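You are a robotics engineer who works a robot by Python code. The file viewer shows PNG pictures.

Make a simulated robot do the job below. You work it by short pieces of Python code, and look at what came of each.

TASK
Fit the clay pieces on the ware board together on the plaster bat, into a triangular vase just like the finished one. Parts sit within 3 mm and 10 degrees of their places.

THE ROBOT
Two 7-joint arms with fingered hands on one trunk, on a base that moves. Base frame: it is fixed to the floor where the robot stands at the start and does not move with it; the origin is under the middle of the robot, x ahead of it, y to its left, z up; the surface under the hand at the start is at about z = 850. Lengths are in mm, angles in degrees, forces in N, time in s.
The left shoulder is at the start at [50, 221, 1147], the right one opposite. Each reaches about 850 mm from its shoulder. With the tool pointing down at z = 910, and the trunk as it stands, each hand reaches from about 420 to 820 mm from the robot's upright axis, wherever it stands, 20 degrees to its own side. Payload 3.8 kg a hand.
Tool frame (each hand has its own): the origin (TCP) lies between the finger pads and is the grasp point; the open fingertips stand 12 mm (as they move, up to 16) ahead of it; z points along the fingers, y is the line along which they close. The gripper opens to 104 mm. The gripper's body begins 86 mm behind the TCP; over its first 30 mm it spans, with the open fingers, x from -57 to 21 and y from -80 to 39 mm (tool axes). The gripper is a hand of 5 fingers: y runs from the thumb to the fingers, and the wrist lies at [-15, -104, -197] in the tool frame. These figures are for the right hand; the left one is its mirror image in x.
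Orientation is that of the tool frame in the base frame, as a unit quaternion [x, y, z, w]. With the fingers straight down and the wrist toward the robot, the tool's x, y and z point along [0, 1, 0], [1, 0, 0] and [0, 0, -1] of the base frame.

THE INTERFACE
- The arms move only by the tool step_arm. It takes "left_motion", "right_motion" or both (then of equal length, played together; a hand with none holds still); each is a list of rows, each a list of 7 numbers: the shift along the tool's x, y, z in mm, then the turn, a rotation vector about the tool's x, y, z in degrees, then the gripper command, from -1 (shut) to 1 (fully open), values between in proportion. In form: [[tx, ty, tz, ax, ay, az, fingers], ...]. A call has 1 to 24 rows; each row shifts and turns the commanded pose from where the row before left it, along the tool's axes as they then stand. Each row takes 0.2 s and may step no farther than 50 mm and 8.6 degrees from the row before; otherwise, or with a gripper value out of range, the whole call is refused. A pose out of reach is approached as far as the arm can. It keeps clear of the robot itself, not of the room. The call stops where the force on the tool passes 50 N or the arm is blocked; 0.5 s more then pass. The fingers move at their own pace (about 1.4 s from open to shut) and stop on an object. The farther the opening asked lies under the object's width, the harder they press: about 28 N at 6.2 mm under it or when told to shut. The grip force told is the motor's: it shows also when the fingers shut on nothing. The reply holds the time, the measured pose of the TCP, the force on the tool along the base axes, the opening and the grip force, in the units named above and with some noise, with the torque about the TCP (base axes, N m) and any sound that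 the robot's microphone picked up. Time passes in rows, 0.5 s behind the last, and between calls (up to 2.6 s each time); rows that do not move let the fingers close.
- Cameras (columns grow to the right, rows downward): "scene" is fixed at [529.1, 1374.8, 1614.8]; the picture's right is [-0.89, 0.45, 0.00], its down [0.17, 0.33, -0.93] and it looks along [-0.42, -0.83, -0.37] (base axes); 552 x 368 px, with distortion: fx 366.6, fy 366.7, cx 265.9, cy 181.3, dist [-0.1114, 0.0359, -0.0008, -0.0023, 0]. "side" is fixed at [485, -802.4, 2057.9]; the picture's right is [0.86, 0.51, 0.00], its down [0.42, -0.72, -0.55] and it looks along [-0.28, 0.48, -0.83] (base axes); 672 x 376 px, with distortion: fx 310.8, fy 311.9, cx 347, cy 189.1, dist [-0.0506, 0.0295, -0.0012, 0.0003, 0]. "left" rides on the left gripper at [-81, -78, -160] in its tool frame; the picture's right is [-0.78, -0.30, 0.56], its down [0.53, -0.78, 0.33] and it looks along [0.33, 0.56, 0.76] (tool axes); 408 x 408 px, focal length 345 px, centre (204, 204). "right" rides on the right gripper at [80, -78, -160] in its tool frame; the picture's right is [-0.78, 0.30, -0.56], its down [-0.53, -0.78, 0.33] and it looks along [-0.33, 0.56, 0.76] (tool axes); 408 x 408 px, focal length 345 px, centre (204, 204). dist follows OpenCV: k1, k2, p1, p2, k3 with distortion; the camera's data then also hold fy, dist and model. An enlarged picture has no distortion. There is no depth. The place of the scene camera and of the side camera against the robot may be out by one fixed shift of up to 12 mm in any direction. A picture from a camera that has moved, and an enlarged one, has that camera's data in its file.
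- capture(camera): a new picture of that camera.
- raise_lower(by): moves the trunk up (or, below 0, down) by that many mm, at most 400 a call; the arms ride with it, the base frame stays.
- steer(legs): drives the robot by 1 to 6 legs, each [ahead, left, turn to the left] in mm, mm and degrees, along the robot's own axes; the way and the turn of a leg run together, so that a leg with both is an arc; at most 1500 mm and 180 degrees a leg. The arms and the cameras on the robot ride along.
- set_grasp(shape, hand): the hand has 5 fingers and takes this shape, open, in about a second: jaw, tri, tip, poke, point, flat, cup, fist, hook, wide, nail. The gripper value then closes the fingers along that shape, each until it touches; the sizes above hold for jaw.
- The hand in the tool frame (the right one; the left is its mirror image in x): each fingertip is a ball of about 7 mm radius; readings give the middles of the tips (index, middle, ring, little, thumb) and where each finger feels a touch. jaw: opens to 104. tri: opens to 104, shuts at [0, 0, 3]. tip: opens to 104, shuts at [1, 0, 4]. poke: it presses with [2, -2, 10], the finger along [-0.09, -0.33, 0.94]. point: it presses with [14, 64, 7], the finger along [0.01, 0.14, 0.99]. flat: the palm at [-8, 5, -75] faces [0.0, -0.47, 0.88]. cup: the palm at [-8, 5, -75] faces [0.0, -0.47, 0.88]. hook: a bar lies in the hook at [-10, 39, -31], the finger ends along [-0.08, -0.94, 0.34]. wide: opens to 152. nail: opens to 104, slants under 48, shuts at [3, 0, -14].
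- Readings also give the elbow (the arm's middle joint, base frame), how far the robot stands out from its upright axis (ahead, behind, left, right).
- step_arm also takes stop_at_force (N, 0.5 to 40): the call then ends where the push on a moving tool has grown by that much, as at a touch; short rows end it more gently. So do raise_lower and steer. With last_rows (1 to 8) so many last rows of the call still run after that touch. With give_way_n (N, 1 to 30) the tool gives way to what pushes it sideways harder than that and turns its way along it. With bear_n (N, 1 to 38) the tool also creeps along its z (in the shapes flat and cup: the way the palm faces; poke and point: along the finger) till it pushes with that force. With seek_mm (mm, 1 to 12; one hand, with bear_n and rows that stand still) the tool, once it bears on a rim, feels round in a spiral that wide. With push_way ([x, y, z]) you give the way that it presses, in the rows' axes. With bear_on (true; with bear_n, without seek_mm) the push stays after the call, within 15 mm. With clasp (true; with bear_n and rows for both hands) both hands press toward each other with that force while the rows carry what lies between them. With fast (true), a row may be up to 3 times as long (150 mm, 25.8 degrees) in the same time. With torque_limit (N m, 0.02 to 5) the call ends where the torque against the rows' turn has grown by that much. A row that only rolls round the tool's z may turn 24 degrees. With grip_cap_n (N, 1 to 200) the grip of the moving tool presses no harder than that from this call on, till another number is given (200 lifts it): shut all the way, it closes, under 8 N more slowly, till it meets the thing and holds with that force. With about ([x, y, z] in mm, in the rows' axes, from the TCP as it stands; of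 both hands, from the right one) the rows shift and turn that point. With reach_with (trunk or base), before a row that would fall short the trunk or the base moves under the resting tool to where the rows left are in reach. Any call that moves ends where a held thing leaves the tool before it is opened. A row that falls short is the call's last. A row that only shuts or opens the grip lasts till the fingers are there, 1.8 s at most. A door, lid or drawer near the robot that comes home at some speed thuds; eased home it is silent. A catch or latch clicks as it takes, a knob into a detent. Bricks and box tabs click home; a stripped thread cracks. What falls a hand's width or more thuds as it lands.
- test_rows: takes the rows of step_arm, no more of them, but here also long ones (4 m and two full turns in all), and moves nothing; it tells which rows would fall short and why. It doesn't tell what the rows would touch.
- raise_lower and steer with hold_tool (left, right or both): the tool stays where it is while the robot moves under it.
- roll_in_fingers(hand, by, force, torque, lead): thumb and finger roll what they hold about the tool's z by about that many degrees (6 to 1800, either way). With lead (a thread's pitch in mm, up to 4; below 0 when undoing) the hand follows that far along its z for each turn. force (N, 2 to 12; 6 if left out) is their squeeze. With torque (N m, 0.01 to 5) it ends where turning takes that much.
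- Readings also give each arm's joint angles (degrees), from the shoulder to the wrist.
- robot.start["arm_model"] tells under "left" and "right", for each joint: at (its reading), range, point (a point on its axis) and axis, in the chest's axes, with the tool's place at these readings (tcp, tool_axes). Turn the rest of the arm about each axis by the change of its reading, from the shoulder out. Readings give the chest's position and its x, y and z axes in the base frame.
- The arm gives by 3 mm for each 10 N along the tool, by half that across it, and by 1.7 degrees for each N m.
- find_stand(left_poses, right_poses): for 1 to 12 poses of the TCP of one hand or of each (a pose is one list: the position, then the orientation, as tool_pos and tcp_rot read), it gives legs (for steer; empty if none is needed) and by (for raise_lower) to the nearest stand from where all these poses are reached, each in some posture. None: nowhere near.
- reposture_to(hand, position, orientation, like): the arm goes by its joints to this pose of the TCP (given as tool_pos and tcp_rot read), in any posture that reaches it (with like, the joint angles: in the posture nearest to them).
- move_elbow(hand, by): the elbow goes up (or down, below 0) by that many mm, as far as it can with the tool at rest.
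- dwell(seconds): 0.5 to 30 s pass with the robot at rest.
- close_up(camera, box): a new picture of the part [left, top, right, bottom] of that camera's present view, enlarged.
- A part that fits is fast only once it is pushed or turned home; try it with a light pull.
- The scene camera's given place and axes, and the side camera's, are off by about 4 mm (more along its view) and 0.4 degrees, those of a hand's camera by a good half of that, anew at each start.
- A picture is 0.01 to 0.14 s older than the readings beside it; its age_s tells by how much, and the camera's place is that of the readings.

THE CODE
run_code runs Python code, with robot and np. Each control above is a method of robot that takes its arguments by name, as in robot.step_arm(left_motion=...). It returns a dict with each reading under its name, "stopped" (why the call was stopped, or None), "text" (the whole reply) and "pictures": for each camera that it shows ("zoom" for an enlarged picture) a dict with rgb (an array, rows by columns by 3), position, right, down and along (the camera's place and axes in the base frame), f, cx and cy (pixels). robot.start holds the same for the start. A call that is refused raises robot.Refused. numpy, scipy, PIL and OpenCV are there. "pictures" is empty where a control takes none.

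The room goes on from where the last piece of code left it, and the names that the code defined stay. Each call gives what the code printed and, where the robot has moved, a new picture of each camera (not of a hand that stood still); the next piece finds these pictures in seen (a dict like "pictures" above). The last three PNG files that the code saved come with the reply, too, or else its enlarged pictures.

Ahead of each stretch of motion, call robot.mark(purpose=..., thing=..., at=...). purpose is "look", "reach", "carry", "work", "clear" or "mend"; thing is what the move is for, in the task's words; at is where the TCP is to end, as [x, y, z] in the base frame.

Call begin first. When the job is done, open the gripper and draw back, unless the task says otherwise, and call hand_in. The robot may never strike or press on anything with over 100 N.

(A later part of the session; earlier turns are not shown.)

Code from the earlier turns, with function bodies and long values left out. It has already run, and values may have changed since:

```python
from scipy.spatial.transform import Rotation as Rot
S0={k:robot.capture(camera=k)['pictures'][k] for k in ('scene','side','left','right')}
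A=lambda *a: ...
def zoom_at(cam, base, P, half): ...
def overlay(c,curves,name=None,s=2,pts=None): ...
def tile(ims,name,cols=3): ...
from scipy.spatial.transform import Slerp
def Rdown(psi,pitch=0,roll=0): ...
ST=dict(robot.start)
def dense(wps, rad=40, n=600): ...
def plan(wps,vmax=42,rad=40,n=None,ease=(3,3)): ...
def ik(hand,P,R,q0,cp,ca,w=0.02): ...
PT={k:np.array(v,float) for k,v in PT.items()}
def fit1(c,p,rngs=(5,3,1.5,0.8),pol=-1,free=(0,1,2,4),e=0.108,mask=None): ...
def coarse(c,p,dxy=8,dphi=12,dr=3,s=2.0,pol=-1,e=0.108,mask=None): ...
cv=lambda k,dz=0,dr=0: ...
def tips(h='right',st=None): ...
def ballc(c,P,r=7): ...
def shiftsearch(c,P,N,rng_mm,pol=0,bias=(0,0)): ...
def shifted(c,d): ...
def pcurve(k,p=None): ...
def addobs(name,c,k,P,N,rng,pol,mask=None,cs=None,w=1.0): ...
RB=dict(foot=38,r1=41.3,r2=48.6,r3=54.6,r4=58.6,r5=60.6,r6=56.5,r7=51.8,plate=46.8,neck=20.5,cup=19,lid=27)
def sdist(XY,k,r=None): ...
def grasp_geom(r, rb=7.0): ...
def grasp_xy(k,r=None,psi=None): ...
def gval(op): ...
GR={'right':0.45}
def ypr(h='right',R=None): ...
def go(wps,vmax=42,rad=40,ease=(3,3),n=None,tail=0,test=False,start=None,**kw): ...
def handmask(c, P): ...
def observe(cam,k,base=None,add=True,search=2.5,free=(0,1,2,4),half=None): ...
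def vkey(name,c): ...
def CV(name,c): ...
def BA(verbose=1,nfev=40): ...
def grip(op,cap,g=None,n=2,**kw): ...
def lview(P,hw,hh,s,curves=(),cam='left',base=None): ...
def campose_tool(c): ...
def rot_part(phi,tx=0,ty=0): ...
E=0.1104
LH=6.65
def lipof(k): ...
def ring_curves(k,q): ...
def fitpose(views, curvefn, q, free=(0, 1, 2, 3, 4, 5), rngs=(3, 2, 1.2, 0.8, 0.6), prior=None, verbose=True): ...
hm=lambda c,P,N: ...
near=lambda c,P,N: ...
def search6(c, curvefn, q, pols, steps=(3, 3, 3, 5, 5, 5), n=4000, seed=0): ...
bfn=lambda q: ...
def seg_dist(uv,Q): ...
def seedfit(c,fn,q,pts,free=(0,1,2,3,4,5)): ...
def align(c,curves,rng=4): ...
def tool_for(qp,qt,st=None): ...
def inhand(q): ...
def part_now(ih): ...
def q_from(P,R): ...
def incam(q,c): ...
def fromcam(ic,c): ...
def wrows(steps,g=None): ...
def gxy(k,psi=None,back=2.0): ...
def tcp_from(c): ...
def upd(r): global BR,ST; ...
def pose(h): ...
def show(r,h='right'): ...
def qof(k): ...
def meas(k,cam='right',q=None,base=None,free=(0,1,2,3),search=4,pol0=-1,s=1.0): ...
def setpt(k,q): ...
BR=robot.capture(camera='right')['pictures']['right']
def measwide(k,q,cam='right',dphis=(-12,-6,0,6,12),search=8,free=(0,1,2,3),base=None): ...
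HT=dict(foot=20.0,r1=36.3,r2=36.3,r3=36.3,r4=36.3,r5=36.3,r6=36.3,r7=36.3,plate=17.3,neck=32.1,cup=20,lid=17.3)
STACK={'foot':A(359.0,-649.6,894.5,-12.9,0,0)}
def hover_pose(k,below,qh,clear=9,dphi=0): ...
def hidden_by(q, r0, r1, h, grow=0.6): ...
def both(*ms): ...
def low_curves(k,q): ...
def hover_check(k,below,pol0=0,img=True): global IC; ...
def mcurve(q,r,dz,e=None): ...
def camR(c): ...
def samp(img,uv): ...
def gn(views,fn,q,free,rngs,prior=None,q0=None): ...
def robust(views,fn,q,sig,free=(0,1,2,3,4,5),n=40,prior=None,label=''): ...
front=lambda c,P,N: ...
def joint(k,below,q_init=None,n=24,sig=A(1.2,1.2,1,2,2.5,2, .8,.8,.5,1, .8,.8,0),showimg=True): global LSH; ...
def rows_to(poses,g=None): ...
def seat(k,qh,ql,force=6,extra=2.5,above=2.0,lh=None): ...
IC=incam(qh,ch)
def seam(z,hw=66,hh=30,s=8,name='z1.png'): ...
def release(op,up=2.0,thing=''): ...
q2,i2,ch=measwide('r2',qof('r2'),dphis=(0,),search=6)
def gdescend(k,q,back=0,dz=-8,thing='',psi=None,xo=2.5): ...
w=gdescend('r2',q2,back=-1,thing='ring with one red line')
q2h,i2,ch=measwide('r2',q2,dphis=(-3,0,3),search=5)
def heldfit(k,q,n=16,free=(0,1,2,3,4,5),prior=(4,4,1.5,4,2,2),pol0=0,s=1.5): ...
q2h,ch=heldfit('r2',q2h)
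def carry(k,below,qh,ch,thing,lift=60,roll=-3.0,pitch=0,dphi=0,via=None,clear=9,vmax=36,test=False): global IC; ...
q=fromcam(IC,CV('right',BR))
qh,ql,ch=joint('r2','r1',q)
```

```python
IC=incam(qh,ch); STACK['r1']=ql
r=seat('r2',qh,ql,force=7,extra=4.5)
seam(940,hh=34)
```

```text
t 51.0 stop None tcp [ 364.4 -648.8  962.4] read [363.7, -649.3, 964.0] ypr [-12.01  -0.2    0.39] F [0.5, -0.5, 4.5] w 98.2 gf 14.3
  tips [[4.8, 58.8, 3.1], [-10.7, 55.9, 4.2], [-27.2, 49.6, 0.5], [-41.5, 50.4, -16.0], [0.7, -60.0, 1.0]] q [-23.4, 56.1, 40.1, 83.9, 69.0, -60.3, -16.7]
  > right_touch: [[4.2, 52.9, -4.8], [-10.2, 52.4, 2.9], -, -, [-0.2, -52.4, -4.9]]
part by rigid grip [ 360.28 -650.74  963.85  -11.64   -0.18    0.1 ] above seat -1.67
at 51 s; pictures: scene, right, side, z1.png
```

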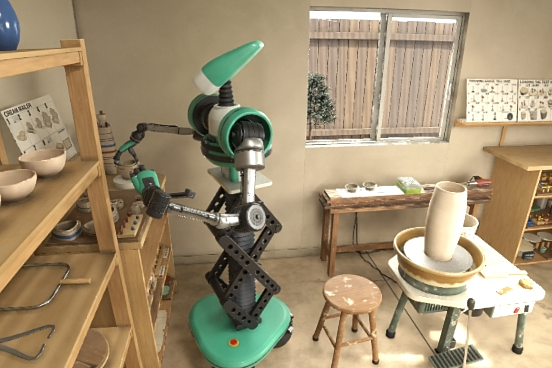

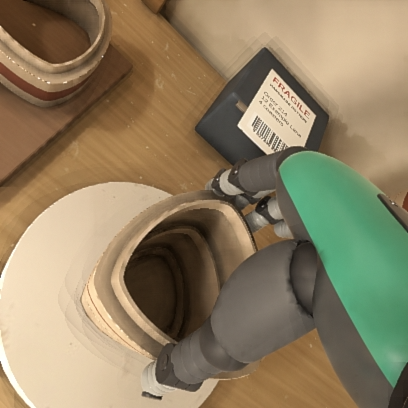

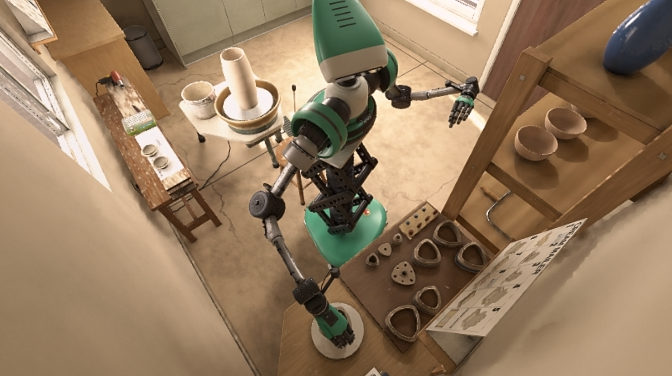

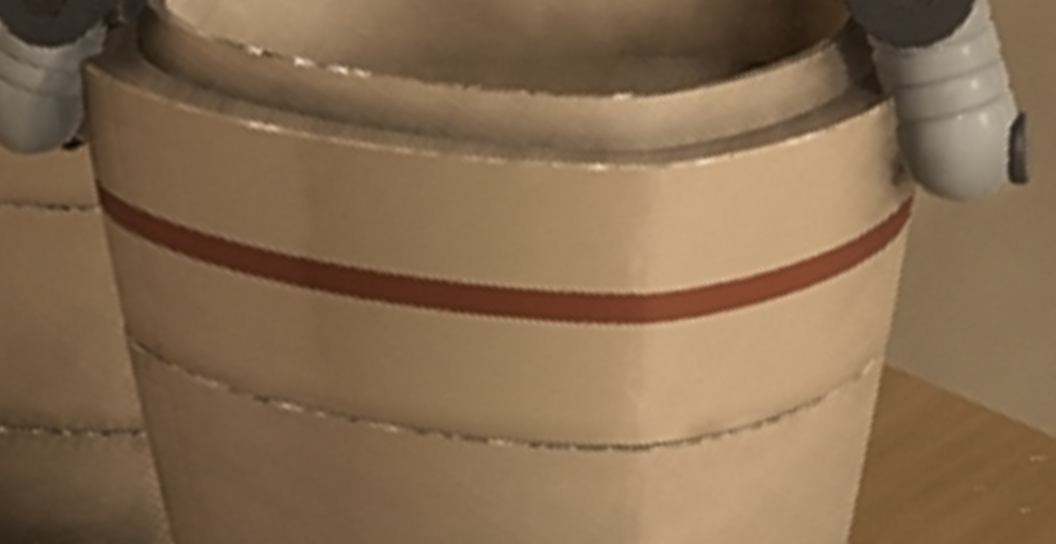

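```python
STACK['r2']=A(360.3,-650.3,966.3,-11.8,0,0)
def sidefit(k,q,n=16,free=(0,1,3),rfree=False):
    def fn(x):
        r=x[6]; q=x[:6]; return [mcurve(q,r,0),mcurve(q,r-lipof(k),LH)]
    c=CV('side',zoom_at('side',S0['side'],fn(np.r_[q,PT[k][4]])[0][0],10))
    x=robust([(c,[(0,0,None),(1,1,None)],0.25)],fn,np.r_[q,PT[k][4]],A(2,2,0,2,0,0,1),free=tuple(free)+((6,) if rfree else ()),n=n,label=k)
    return x,overlay(c,[v[0] for v in fn(x)],s=1)
x5,i5=sidefit('r5',qof('r5'),rfree=True); x3,i3=sidefit('r3',qof('r3'),rfree=True); tile([i5,i3],'z1.png')
setpt('r5',x5); PT['r5'][4]=x5[6]; RB['r6']=x5[6]; setpt('r3',x3)
p=PT['r3']; R=Rdown(p[2]+60); xy=p[:2]-E*p[4]*R[:2,1]; op=130
F=np.array([[6,op/2+7],[-11,op/2+7.3],[-27.5,op/2+8],[-43,op/2+5.5],[0,-op/2-7]]); XY=xy+F@R[:2,:2].T
print(XY,'t',XY@A(.345,.938)); print('r5',sdist(XY,'r5'),'r6',sdist(XY,'r6',53),'r3',sdist(XY,'r3'))
cp=np.array(ST['chest position']); ca=ST['chest axes']
for P,psi in((A(*xy,888),46),(A(360,-650,1000),-72),(A(360,-650,1000),48),(A(689,-148,888),-20)):
    q,e=ik('right',P,Rdown(psi),np.array(ST['right_joint angles']),cp,ca,0.003); print(P,psi,q.round(0),round(e,1))
```

```text
r5 [ 681.37 -149.9   896.6   -18.39    0.      0.     56.14] +- [0.07 0.08 0.26 0.06] score 150 [(110, 104), (101, 100)] found 19 x
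r3 [ 560.7  -106.9   896.58  -13.79    0.      0.     58.63] +- [0.07 0.08 0.24 0.06] score 167 [(120, 120), (103, 103)] found 22 x
[[ 601.73  -55.43]
 [ 614.21  -66.97]
 [ 626.61  -77.89]
 [ 636.07  -90.42]
 [ 506.42 -163.53]] t [155.61 149.08 143.12 134.63  21.32]
r5 [ 64.03  47.03  30.52  15.21 118.18] r6 [143.16 139.48 137.43 133.4    8.73] r3 [13.61 14.26 17.54 19.68 13.75]
[ 556.24 -111.56  888.  ] 46 [  90.   34. -123.   79.  102.  -20.   -7.] 0.0
[ 360. -650. 1000.] -72 [-66.  79.  57.  97.  47. -70.  79.] 0.0
[ 360. -650. 1000.] 48 [ -56.  103.   18.   44.  164.  -74. -105.] 0.0
[ 689. -148.  888.] -20 [  87.    2. -144.   35.   95.  -36.   71.] 0.0
at 51 s; pictures: z1.png
```

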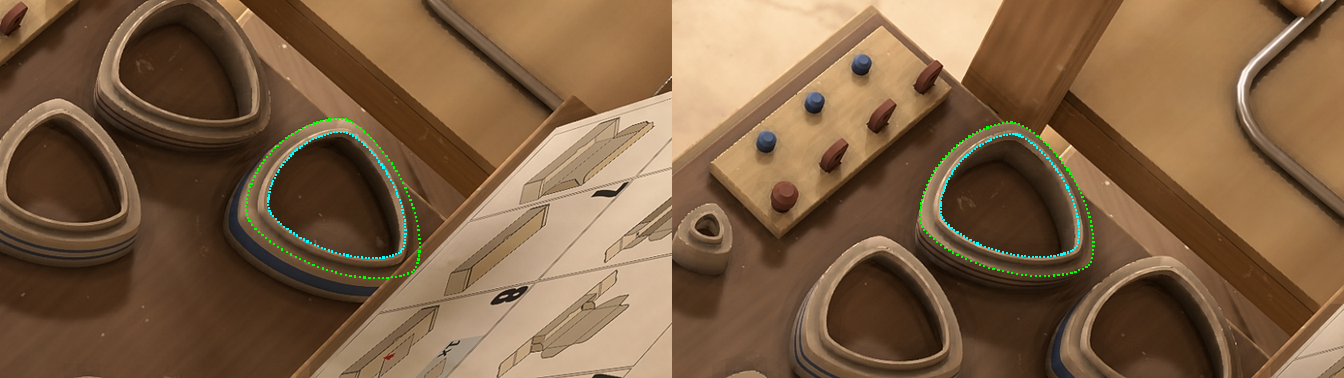

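```python
r=release(128,3.5,'ring with one red line')
p=PT['r3']; Rg=Rdown(p[2]+60); xy=p[:2]-(E*p[4]-1.0)*Rg[:2,1]
robot.mark(purpose='reach',thing='ring with two red lines',at=[*xy,884])
pt,Rt=pose('right'); g=gval(129)
r=go([(pt+A(0,0,44),Rt,GR['right']),(A(*(xy-A(4,12)),958),Rg,g),(A(*xy,922),Rg,g)],vmax=42,rad=(22,30),tail=1,test=True)
q3,ch=heldfit('r3',qof('r3'),free=(0,1,2,3),pol0=0)
```

```text
t 52.5 stop None tcp [ 363.7 -648.6  962.4] read [363.5, -648.0, 963.2] ypr [-12.04  -0.12   0.48] F [0.0, -0.8, -0.1] w 128.7 gf 0.1
  tips [[5.6, 71.4, -4.9], [-11.1, 71.7, -3.0], [-28.6, 72.2, -6.5], [-42.1, 65.9, -24.6], [-0.1, -71.7, -6.3]] q [-23.7, 55.9, 40.5, 84.3, 68.9, -60.6, -16.6]
t 56.6 stop None tcp [ 559.4 -110.7  924.2] read [558.6, -112.2, 925.4] ypr [45.9   0.12  0.27] F [0.4, 0.0, 0.6] w 128.8 gf 0.0
  tips [[6.4, 70.6, -4.6], [-11.1, 71.7, -3.0], [-28.6, 72.2, -6.5], [-43.4, 68.4, -27.6], [-0.1, -71.7, -6.3]] q [40.1, 27.7, -38.3, 82.6, 54.0, -64.5, -17.9]
r3 [ 562.65 -105.46  896.2   -13.61    0.      0.  ] +- [0.06 0.05 0.16 0.13] score 87 [(94, 74), (34, 31), (76, 1)] found 13 x
in tool [ 1.18  6.02 27.95]
at 57 s; pictures: scene, right, side, z1.png
```

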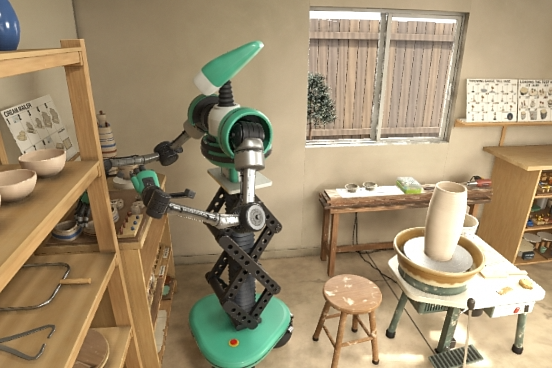

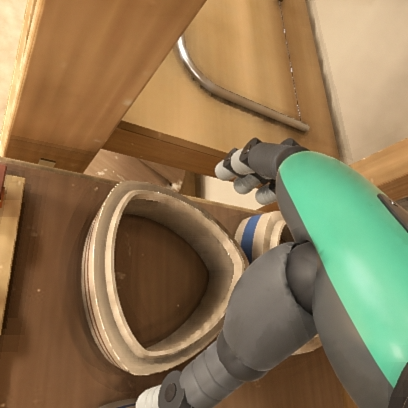

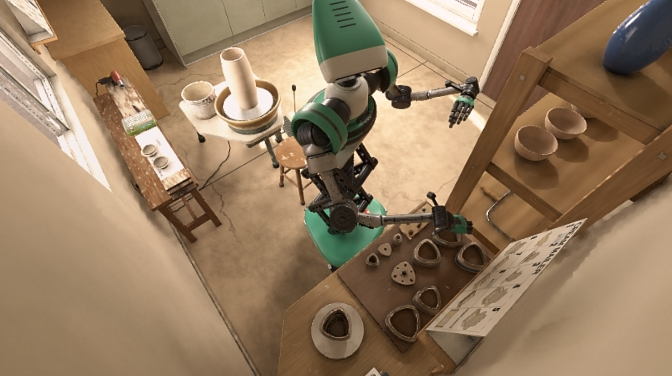

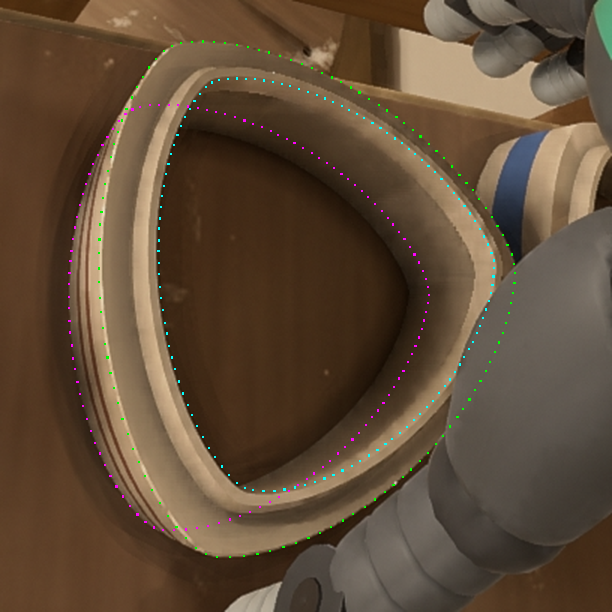

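```python
def rel_descend(q,want,psi,thing,vmax=13,midh=19):
    R=Rdown(psi); p=q[:3]-R@np.array(want,float); pt,Rt=pose('right')
    robot.mark(purpose='reach',thing=thing,at=p.tolist())
    mid=p.copy(); mid[2]=min(pt[2]-2,max(q[2]+midh,(pt[2]+p[2])/2))
    return go([(mid,R,GR['right']),(p,R,GR['right'])],vmax=vmax,rad=(5,),ease=(2,3))
r=rel_descend(q3,(0,5.3,-11.5),q3[3]+60,'ring with two red lines',midh=14)
r=grip(98,15)
q3h,ch=heldfit('r3',q3)
```

```text
t 58.2 stop None tcp [ 556.4 -109.7  882.9] read [557.4, -111.1, 883.3] ypr [46.29 -0.02 -0.32] F [0.2, -0.1, 0.1] w 128.8 gf 0.1
  tips [[6.4, 70.6, -4.6], [-11.1, 71.7, -3.0], [-28.6, 72.2, -6.5], [-43.4, 68.4, -27.6], [-0.1, -71.7, -6.3]] q [37.8, 26.2, -39.5, 78.4, 53.2, -59.4, -21.3]
t 59.5 stop None tcp [ 557.5 -109.8  885.1] read [556.8, -109.9, 885.4] ypr [46.28 -0.26 -0.25] F [-0.14, 0.32, 2.04] w 117.6 gf 8.1
  tips [[6.4, 63.1, 0.3], [-10.7, 62.4, 2.5], [-27.7, 59.4, 0.2], [-43.7, 55.4, -18.9], [1.6, -64.3, -1.9]] q [37.8, 26.3, -39.4, 78.6, 53.2, -59.4, -21.2]
  > right_touch: [[7.0, 56.4, -13.3], -, [-25.4, 53.6, -6.3], -, [-1.1, -60.3, -12.1]]
r3 [ 563.3  -105.79  895.29  -14.57   -0.1    -0.14] +- [0.13 0.11 0.28 0.24 0.25 0.11] score 88 [(69, 43), (36, 25), (49, 35)] found 12 x
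in tool [ -1.47   6.91 -10.14]
at 60 s; pictures: scene, right, side, z1.png
```

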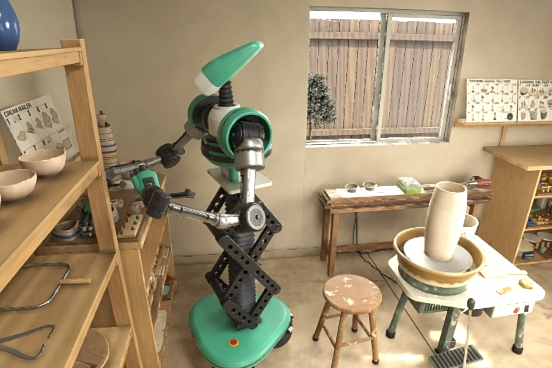

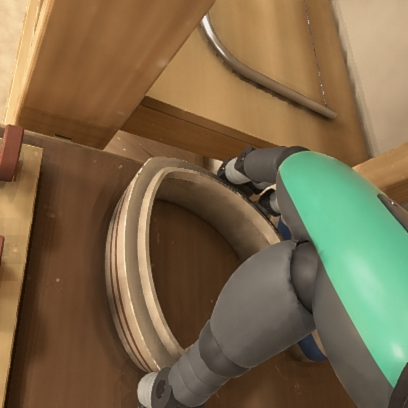

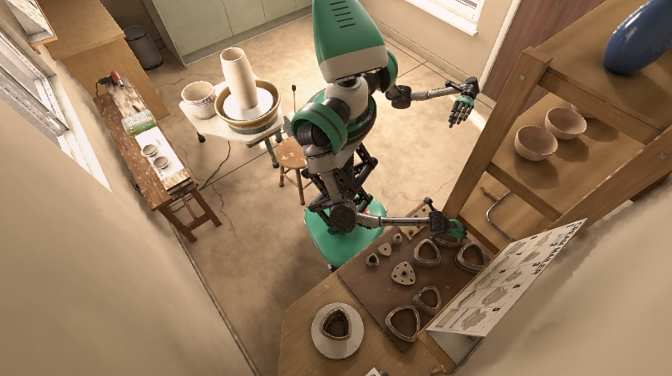

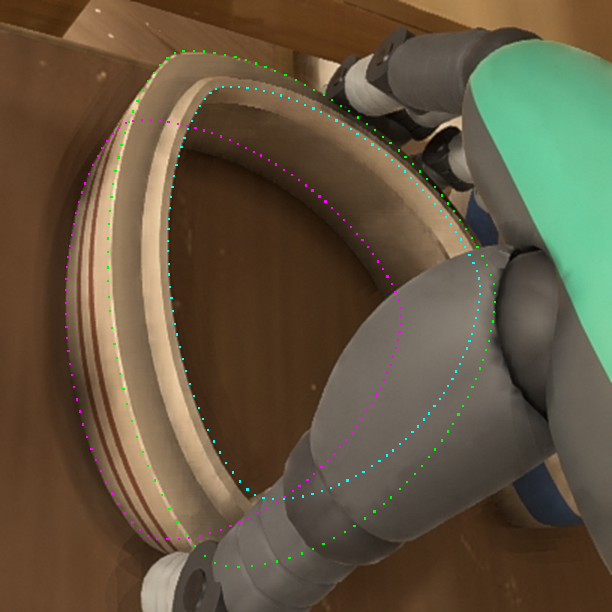

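```python
r=grip(88,15)
```

```text
t 60.4 stop None tcp [ 556.9 -110.8  885. ] read [556.4, -110.8, 886.5] ypr [46.28 -0.12 -0.2 ] F [-1.61, -0.88, 3.71] w 114.3 gf 14.4
  tips [[7.6, 64.2, 0.3], [-11.2, 60.9, 1.6], [-27.2, 59.2, 0.5], [-42.4, 55.2, -18.1], [0.5, -61.8, -0.9]] q [37.9, 26.3, -39.4, 78.6, 53.2, -59.7, -21.1]
  > right_touch: [[7.3, 57.2, -12.3], [-9.7, 56.6, 1.1], [-25.2, 55.1, -7.5], -, [0.2, -58.0, -11.1]]
at 60 s; pictures: scene, right, side
```

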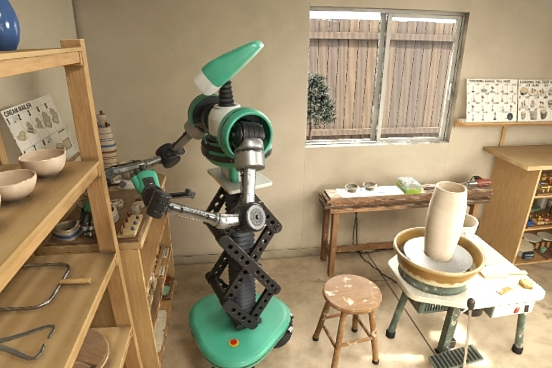

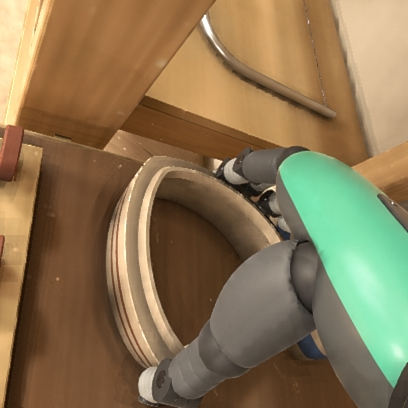

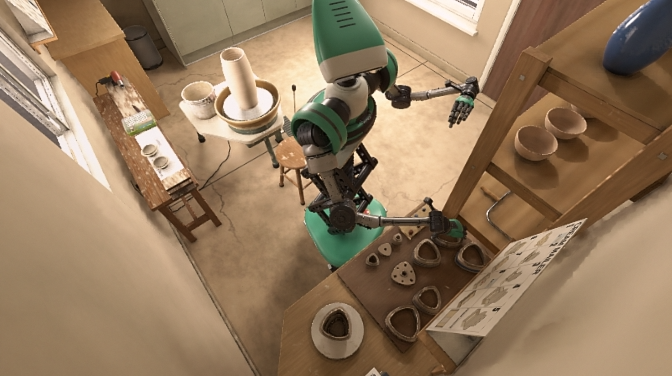

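```python
q3h,ch=heldfit('r3',q3h,n=6); q3h[3]+=120
r=carry('r3','r2',q3h,ch,'ring with two red lines onto the stack',lift=66,roll=0,test=True)
q=fromcam(IC,CV('right',BR))
qh,ql,ch=joint('r3','r2',q); print('in tool',inhand(qh)[0])
```

```text
r3 [ 563.38 -106.24  894.95  -13.64   -0.05   -0.38] +- [0.17 0.13 0.33 0.22 0.21 0.1 ] score 90 [(66, 27), (37, 34), (47, 45)] found 1 x
in tool [-1.57  7.84 -9.97]
Traceback (most recent call last):
  File "code70", line 3, in <module>
    r=carry('r3','r2',q3h,ch,'ring with two red lines onto the stack',lift=66,roll=0,test=True)
  File "code64", line 12, in carry
    return go(wps,vmax=vmax,rad=[22]+[60]*(len(wps)-3)+[22],tail=2,test=test)
  File "code30", line 17, in go
    t=robot.test_rows(right_motion=rows)['text']
      ~~~~~~~~~~~~~~~^^^^^^^^^^^^^^^^^^^
Refused: the rows must be a list of 1 to 24 entries
at 60 s; pictures: z1.png
```

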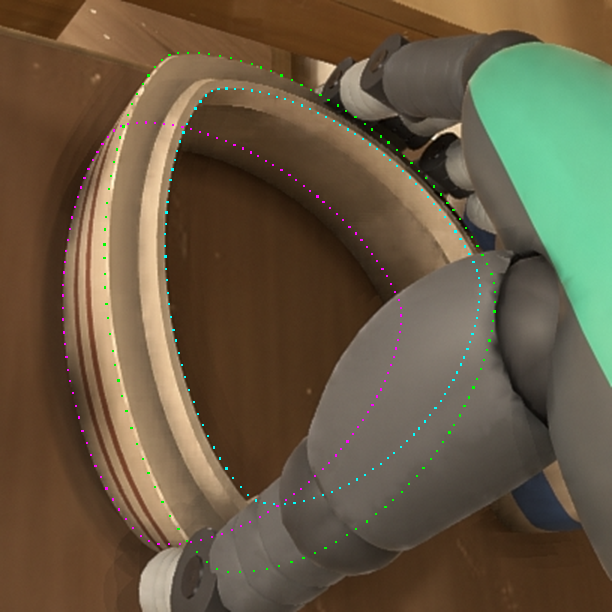

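```python
def go(wps,vmax=42,rad=40,ease=(3,3),n=None,tail=0,test=False,start=None,**kw):
    p,R=start or pose('right')
    while True:
        rows,P,_=plan([(p,R,GR['right'])]+wps,vmax,rad,n,ease)
        if len(rows)+tail<=24: break
        vmax+=1
        if vmax>46: raise RuntimeError('path too long')
    rows+=[[0,0,0,0,0,0,rows[-1][6]]]*tail
    if test:
        t=robot.test_rows(right_motion=rows)['text']
        if not t.startswith('every row'): raise RuntimeError(t)
    r=upd(robot.step_arm(right_motion=rows,**kw)); GR['right']=rows[-1][6]; show(r); return r
r=carry('r3','r2',q3h,ch,'ring with two red lines onto the stack',lift=66,roll=0,test=True)
q=fromcam(IC,CV('right',BR))
qh,ql,ch=joint('r3','r2',q); print('in tool',inhand(qh)[0])
```

```text
t 65.4 stop None tcp [ 363.2 -641.9 1007.1] read [362.0, -642.2, 1007.9] ypr [-71.85  -0.06  -0.16] F [0.24, -0.19, -1.52] w 113.3 gf 14.5
  tips [[6.3, 63.7, -0.1], [-11.2, 60.9, 1.6], [-27.7, 58.0, 0.3], [-42.4, 55.2, -18.1], [1.1, -61.3, -0.1]] q [-16.8, 58.8, 30.9, 99.1, 28.6, -85.7, 61.7]
  > right_touch: [[6.4, 57.4, -11.3], [-9.8, 55.7, 2.6], [-25.7, 53.6, -4.8], -, [-0.4, -57.6, -10.6]]
joint [ 363.24 -648.64 1017.26  -11.28   -0.71    1.61  359.11 -651.01  966.11  -12.15    1.16    0.17   35.49] +- [0.07 0.12 0.17 0.19 0.08 0.1  0.09 0.12 0.19 0.25 0.15 0.14 0.11] score 330 [(68, 43), (35, 31), (63, 21), (45, 38), (38, 22), (65, 65), (59, 59), (70, 66), (69, 56), (92, 65)] found 24 x
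held [ 363.22 -648.66 1017.4   -11.22   -0.57    1.62] low [ 359.1  -650.87  966.33  -12.09] leftshift [1.21 0.29] H 35.59 rel [ 4.12  2.22 51.07]
in tool [ -2.15   6.47 -10.28]
at 65 s; pictures: scene, right, side, z1.png
```

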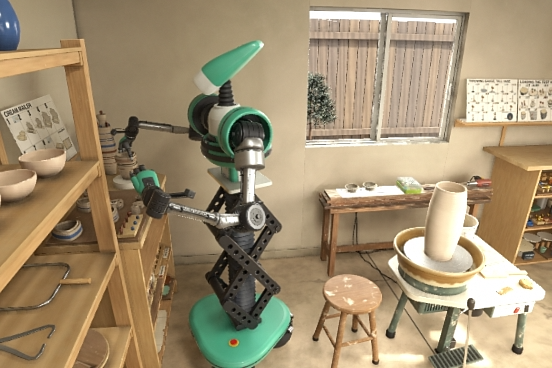

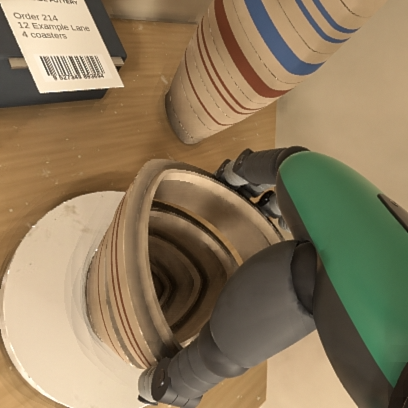

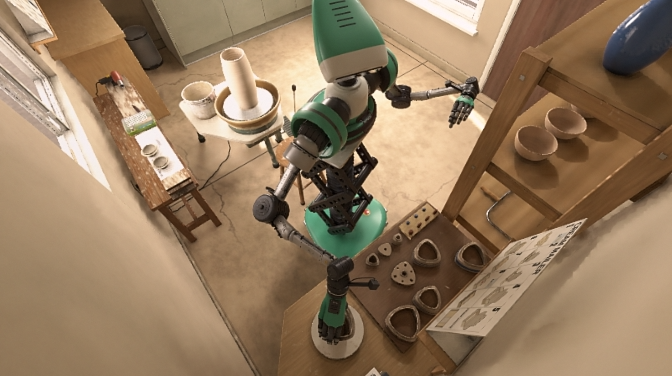

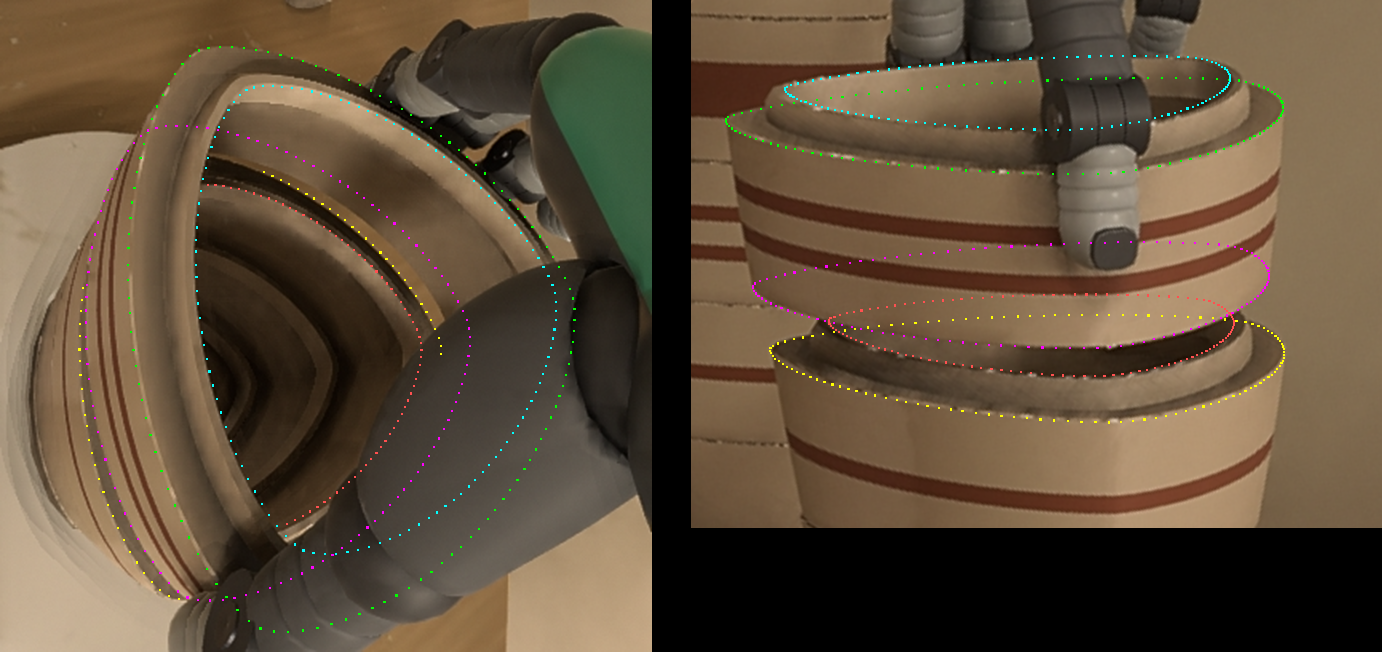

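```python
IC=incam(qh,ch); STACK['r2']=ql
r=seat('r3',qh,ql,force=7,extra=4.5)
seam(975,hw=70,hh=34,s=7)
```

```text
t 67.7 stop stopped in row 7 (right hand): the force on the tool changed by as much as was asked; the commanded pose now lies on the row's line, as far along as the tool got tcp [ 360.4 -645.6  991.2] read [359.6, -645.8, 992.2] ypr [-72.75  -0.37   1.82] F [0.6, -0.8, 1.2] w 111.8 gf 14.9
  tips [[5.4, 63.3, 0.5], [-11.4, 61.4, 2.5], [-27.7, 58.0, 0.3], [-42.4, 55.2, -18.1], [0.4, -63.1, -1.1]] q [-17.6, 56.2, 31.6, 98.8, 27.1, -83.2, 62.4]
  > right_touch: [[6.5, 57.6, -11.0], [-10.6, 54.9, 3.5], [-27.5, 53.0, -4.9], -, [-1.6, -58.2, -10.6]]
  > stopped in row 7 (right hand): the force on the tool changed by as much as was asked; the commanded pose now lies on the row's line, as far along as the tool got
part by rigid grip [ 359.95 -652.46 1001.49  -12.13   -0.25   -0.36] above seat -0.54
at 68 s; pictures: scene, right, side, z1.png
```

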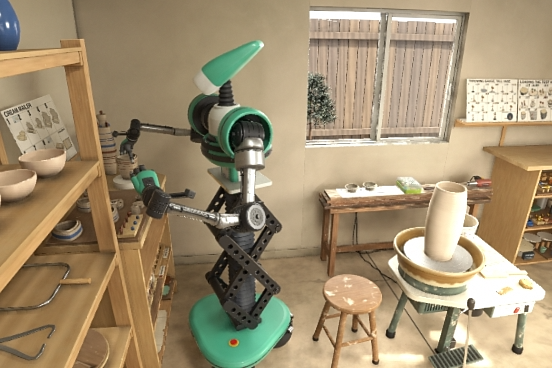

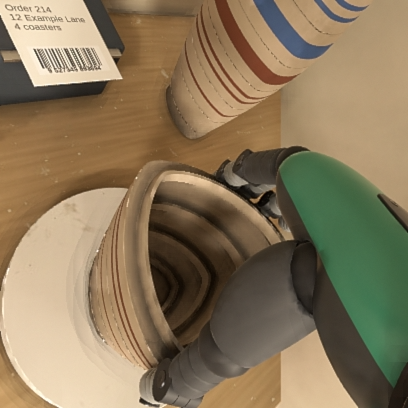

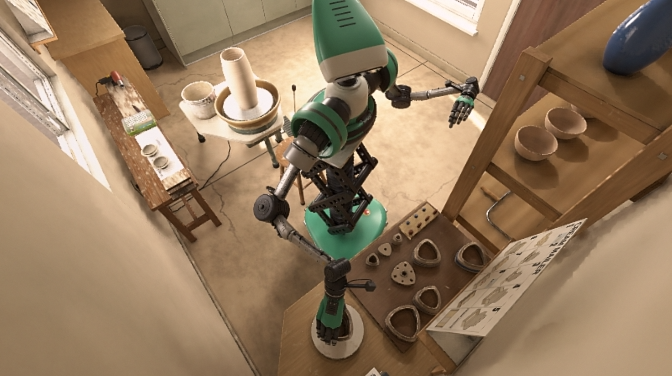

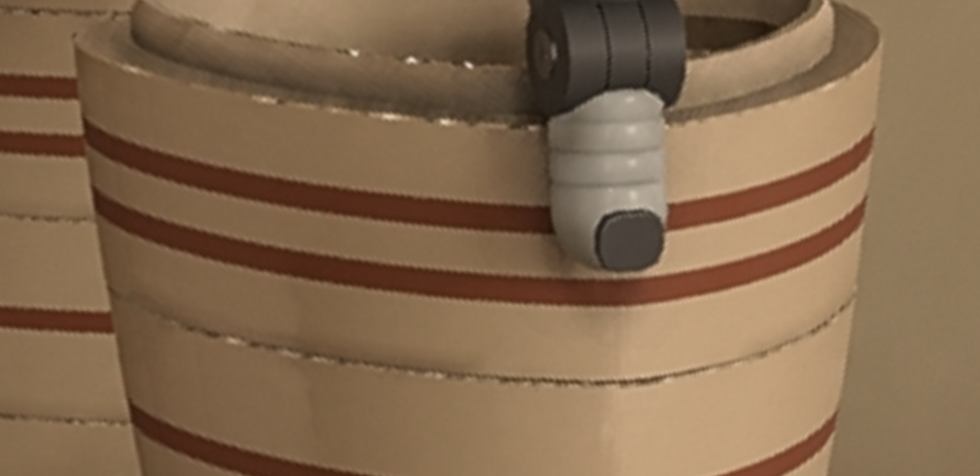

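```python
STACK['r3']=A(360.0,-650.6,1002.0,-12.1,0,0)
def to_next(k,ztop,hover,op,psi=None,xy=None,thing='',test=False,g=None,rise=None,vmax=42):
    pt,Rt=pose('right'); g=gval(op) if g is None else g
    if xy is None: xy,w,Rg=gxy(k,back=0)
    else: Rg=Rdown(psi)
    robot.mark(purpose='reach',thing=thing,at=[*xy,hover-38])
    zc=ztop+LH+26 if rise is None else rise; d=xy-pt[:2]; L=np.linalg.norm(d); d/=L
    f=min(0.7,150/L); Rm=Slerp([0,1],Rot.from_matrix([Rt,Rg]))(f*0.9).as_matrix()
    wps=[(A(pt[0],pt[1],zc+4),Rt,GR['right']),(A(*(pt[:2]+d*L*f),zc),Rm,(g+GR['right'])/2),(A(*(xy-Rg[:2,1]*6),hover+30),Rg,g),(A(*xy,hover),Rg,g)]
    return go(wps,vmax=vmax,rad=(14,45,24),tail=1,test=test)
r=release(134,1.5,'ring with two red lines')
r=to_next('r4',1002,924,134,thing='ring with the wide red band')
q4,ch=heldfit('r4',qof('r4'),free=(0,1,2,3),n=8)
```

```text
t 69.4 stop None tcp [ 358.1 -643.7  992. ] read [358.5, -645.3, 992.9] ypr [-72.85  -0.29   1.67] F [0.0, -0.5, 0.2] w 132.9 gf 0.2
  tips [[6.6, 73.0, -6.9], [-11.9, 74.6, -4.6], [-27.3, 73.7, -8.9], [-42.7, 67.0, -26.1], [0.4, -74.5, -7.4]] q [-17.8, 56.0, 31.9, 99.1, 27.0, -83.2, 62.3]
t 72.2 stop None tcp [ 557.1 -510.8  922.9] read [557.0, -511.5, 922.6] ypr [-35.62   0.43  -0.11] F [-0.4, -0.7, 0.2] w 132.5 gf 0.1
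  tips [[6.2, 72.1, -5.2], [-11.9, 74.6, -4.6], [-27.0, 74.4, -9.8], [-43.8, 70.7, -29.7], [0.7, -72.8, -6.8]] q [29.9, 49.1, -19.4, 73.0, 29.3, -63.3, 39.8]
r4 [ 551.9  -511.52  896.6   -35.71    0.      0.  ] +- [0.04 0.05 0.15 0.12] score 130 [(84, 61), (22, 22), (71, 68)] found 7 x
in tool [-3.55 -3.64 26.3 ]
at 72 s; pictures: scene, right, side, z1.png
```

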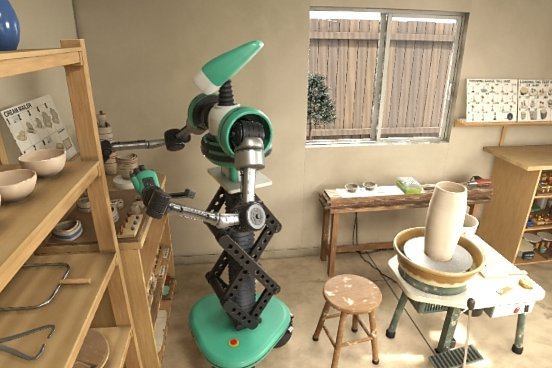

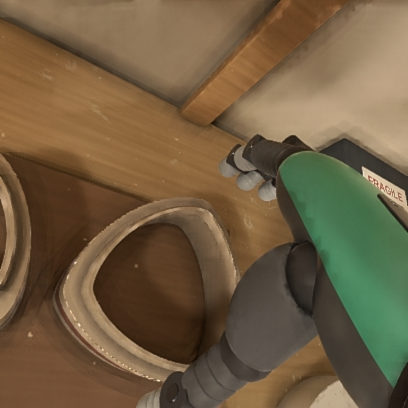

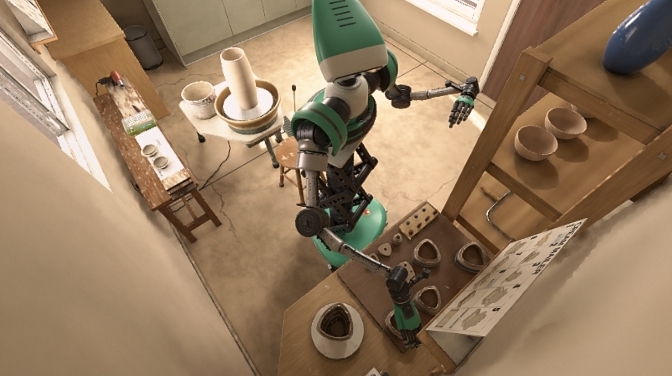

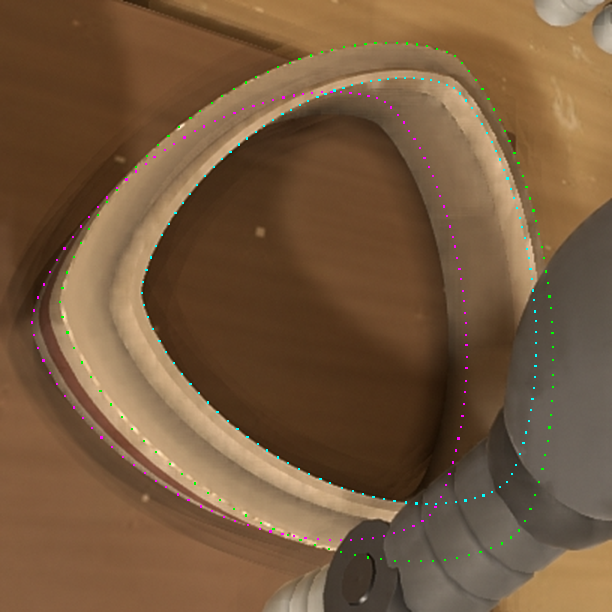

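```python
r=rel_descend(q4,(-2.5,-5.5,-12.5),q4[3],'ring with the wide red band',midh=14)
r=grip(92,15,n=3)
q4h,ch=heldfit('r4',q4,n=8)
```

```text
t 73.6 stop None tcp [ 558.1 -512.6  886. ] read [556.5, -514.1, 886.3] ypr [-35.67  -0.09  -0.08] F [-0.4, 0.3, 0.2] w 132.5 gf 0.1
  tips [[6.2, 72.1, -5.2], [-11.9, 74.6, -4.6], [-27.0, 74.4, -9.8], [-43.8, 70.7, -29.7], [0.7, -72.8, -6.8]] q [28.8, 46.6, -20.2, 68.4, 27.1, -57.9, 40.0]
t 75.3 stop None tcp [ 556.9 -512.6  888.9] read [558.0, -512.5, 889.7] ypr [-35.52  -0.33   0.28] F [-0.61, 0.49, 3.41] w 111.8 gf 15.4
  tips [[6.2, 65.6, 0.2], [-11.0, 61.3, 0.7], [-27.1, 58.0, -0.1], [-43.6, 55.0, -18.3], [0.5, -65.7, -1.8]] q [28.8, 46.8, -20.1, 68.8, 27.3, -57.9, 40.0]
  > right_touch: [[5.7, 56.8, -7.9], [-9.9, 57.1, 1.1], -, -, [-0.3, -60.7, -7.4]]
r4 [ 549.75 -510.67  896.21  -35.78    0.21   -0.19] +- [0.04 0.06 0.13 0.11 0.09 0.12] score 131 [(83, 71), (24, 23), (61, 59)] found 4 x
in tool [-2.57 -6.85 -7.4 ]
at 75 s; pictures: scene, right, side, z1.png
```

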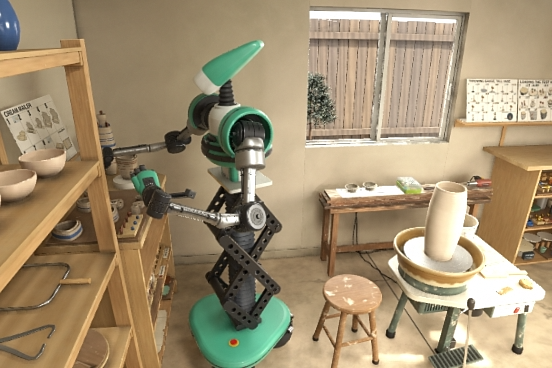

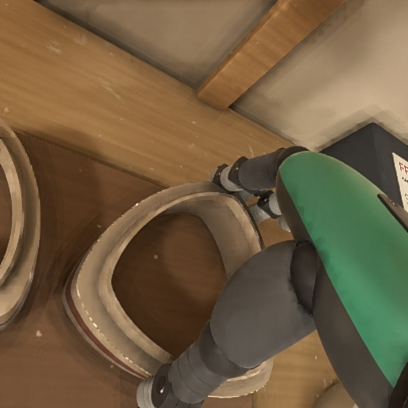

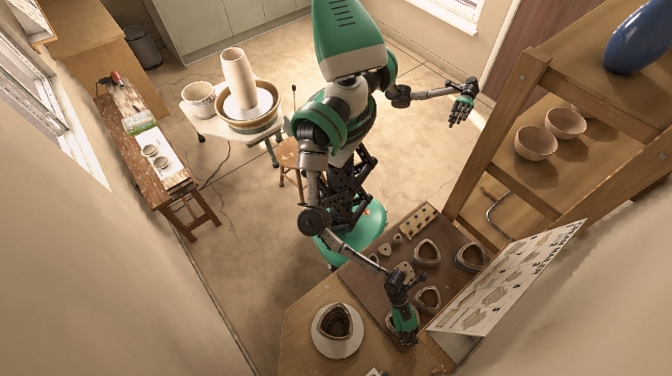

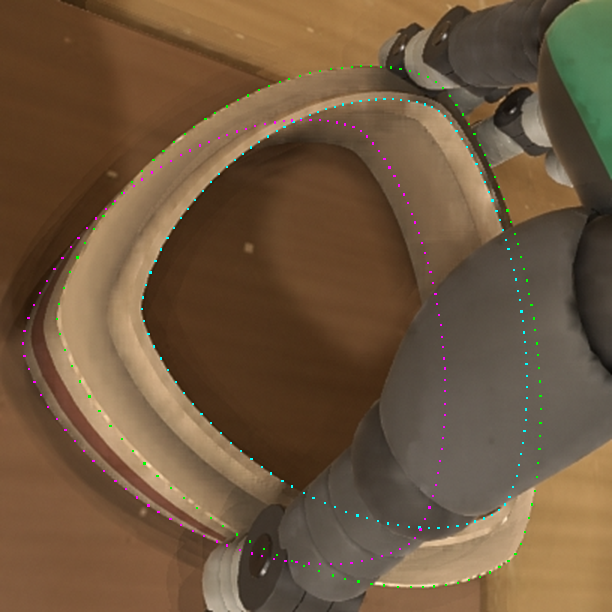

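```python
NB,TB=A(.938,-.345,0),A(.345,.938,0)
def hand_spheres(op):
    y=op/2+7; zt=3-max(0,op-104)*0.35
    S=[(6,y,zt,10),(6,y,zt-17,10),(6,y-4,-42,11),(-11,y,zt,9),(-11,y+7,zt-15,9),(-11,y+6,-42,11),(-28,y+1,zt-4,9),(-28,y+5,-25,10),(-43,y,zt-22,9),(-48,y-5,-50,10),
       (5,28,-80,17),(-15,30,-80,17),(-42,22,-85,17),(-15,-20,-112,38),(-15,-70,-155,48),(-15,-104,-197,58),(80,-78,-165,30),(0,-y,zt,10),(0,-y+7,zt-21,11),(0,-y*0.45-18,-55,14),(-5,-35,-85,23)]
    return np.array(S,float)
def boxd(P,lo,hi):
    Q=np.stack([P@NB,P@TB,P[...,2]],-1); d=np.maximum(np.array(lo)-Q,Q-np.array(hi))
    return np.linalg.norm(np.maximum(d,0),axis=-1)+np.minimum(d.max(-1),0)
def cyld(P,c,r,z1):
    d=np.stack([np.linalg.norm(P[...,:2]-c,axis=-1)-r,P[...,2]-z1],-1); return np.linalg.norm(np.maximum(d,0),axis=-1)+np.minimum(d.max(-1),0)
def clearance(wps,rad,held=None,stack=None,op=None,skip_end=0,skip_start=0):
    p,R=pose('right'); Y,R0=dense([(p,R,GR['right'])]+wps,rad,120); Rs=(R0*Rot.from_rotvec(Y[:,3:6])).as_matrix()
    S=hand_spheres(op or 125)
    if held is not None:
        c,r,h=held; t=np.linspace(0,2*np.pi,16,endpoint=False)
        S=np.vstack([S]+[np.c_[c[0]+r*np.cos(t),c[1]+r*np.sin(t),np.full(16,c[2]+dz),np.zeros(16)] for dz in(0,h)])
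    P=Y[:,None,:3]+np.einsum('nij,kj->nki',Rs,S[:,:3]); r=S[:,3]
    out=dict(shelf=(boxd(P,(742,-336,1060),(900,160,1500))-r).min(),post=(boxd(P,(462,172,0),(525,240,1700))-r).min(),rail=(boxd(P,(462,172,1090),(900,800,1700))-r).min(),model=(cyld(P,A(455,-885),72,1230)-r).min())
    if stack:
        far=np.linalg.norm(Y[:,:2]-A(360,-650),axis=1)>28
        out['stack']=np.min([cyld(P[far],A(360,-650),rr,zz)-r for rr,zz in stack])
    return {k:round(float(v)) for k,v in out.items()}
def carry(k,below,qh,ch,thing,lift=60,roll=0,pitch=0,dphi=0,via=None,clear=9,vmax=36,test=False,back=165,dry=False,stack=None):
    global IC
    IC=incam(qh,ch); pt,Rt=pose('right'); s=STACK[below]; ih=inhand(qh)
    psi=s[3]+dphi-(qh[3]-ypr()[0]); R=Rdown(psi,pitch,roll)
    p=A(s[0],s[1],s[2]+LH+clear+HT[k])-R@ih[0]; g=GR['right']
    wps=[(pt+A(0,0,lift),Rt,g)]+(via or [])
    last=wps[-1][0]; d=(p-last)[:2]; d/=np.linalg.norm(d)
    wps.append((np.r_[p[:2]-d*back,p[2]+16],Slerp([0,1],Rot.from_matrix([wps[-1][1],R]))(0.7).as_matrix(),g))
    wps+=[(p+A(0,0,16),R,g),(p,R,g)]; rad=[22]+[60]*(len(wps)-3)+[22]
    cl=clearance(wps,rad,(ih[0],max(PT[k][4],RB[k])*1.11,HT[k]),stack or [(68,s[2]+LH)],op=2*PT[k][4]); print('clearance',cl)
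    if dry: return
    assert min(cl.values())>=10,cl
    robot.mark(purpose='carry',thing=thing,at=(p-A(0,0,LH+clear)).tolist())
    return go(wps,vmax=vmax,rad=rad,tail=2,test=test)
carry('r4','r3',q4h,ch,'',lift=45,dry=True)
carry('r4','r3',q4h,ch,'',lift=30,dry=True,via=[(A(490,-505,1000),Rdown(-28),GR['right'])],back=150)
```

```text
clearance {'shelf': -6, 'post': 352, 'rail': 334, 'model': 97, 'stack': 21}
clearance {'shelf': 26, 'post': 352, 'rail': 334, 'model': 97, 'stack': 20}
at 75 s; pictures: none, as the robot has not moved
```

```python
r=carry('r4','r3',q4h,ch,'ring with the wide red band onto the stack',lift=30,via=[(A(488,-505,1000),Rdown(-28),GR['right'])],back=150,vmax=32)
q=fromcam(IC,CV('right',BR))
qh,ql,ch=joint('r4','r3',q); print('in tool',inhand(qh)[0])
```

```text
clearance {'shelf': 27, 'post': 352, 'rail': 334, 'model': 97, 'stack': 20}
t 78.5 stop None tcp [ 369.2 -650.9 1042.8] read [367.9, -649.8, 1044.0] ypr [-11.94   0.09   0.27] F [0.22, 0.58, -0.66] w 110.8 gf 15.2
  tips [[6.9, 63.0, 1.3], [-10.8, 63.4, 1.9], [-27.1, 58.0, -0.1], [-43.6, 55.0, -18.3], [-0.3, -63.0, -0.2]] q [-20.3, 59.5, 46.8, 87.0, 68.1, -71.7, -13.8]
  > right_touch: [[6.3, 59.2, 1.8], [-8.7, 60.6, 1.8], -, -, [-0.3, -58.7, -7.4]]
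joint [ 364.35 -653.44 1045.69  -12.58   -1.88    4.77  359.93 -652.24 1001.93  -11.02   -1.52    0.22   35.89] +- [0.04 0.05 0.12 0.14 0.08 0.08 0.08 0.08 0.14 0.21 0.14 0.14 0.1 ] score 350 [(76, 42), (23, 23), (57, 35), (40, 28), (51, 51), (52, 51), (61, 61), (70, 68), (25, 22), (100, 48)] found 12 x
held [ 364.35 -653.44 1045.68  -12.55   -1.89    4.77] low [ 359.9  -652.26 1001.94  -11.12] leftshift [-1.57  0.24] H 35.89 rel [ 4.46 -1.18 43.74]
in tool [-3.47 -4.21 -2.89]
at 79 s; pictures: scene, right, side, z1.png
```

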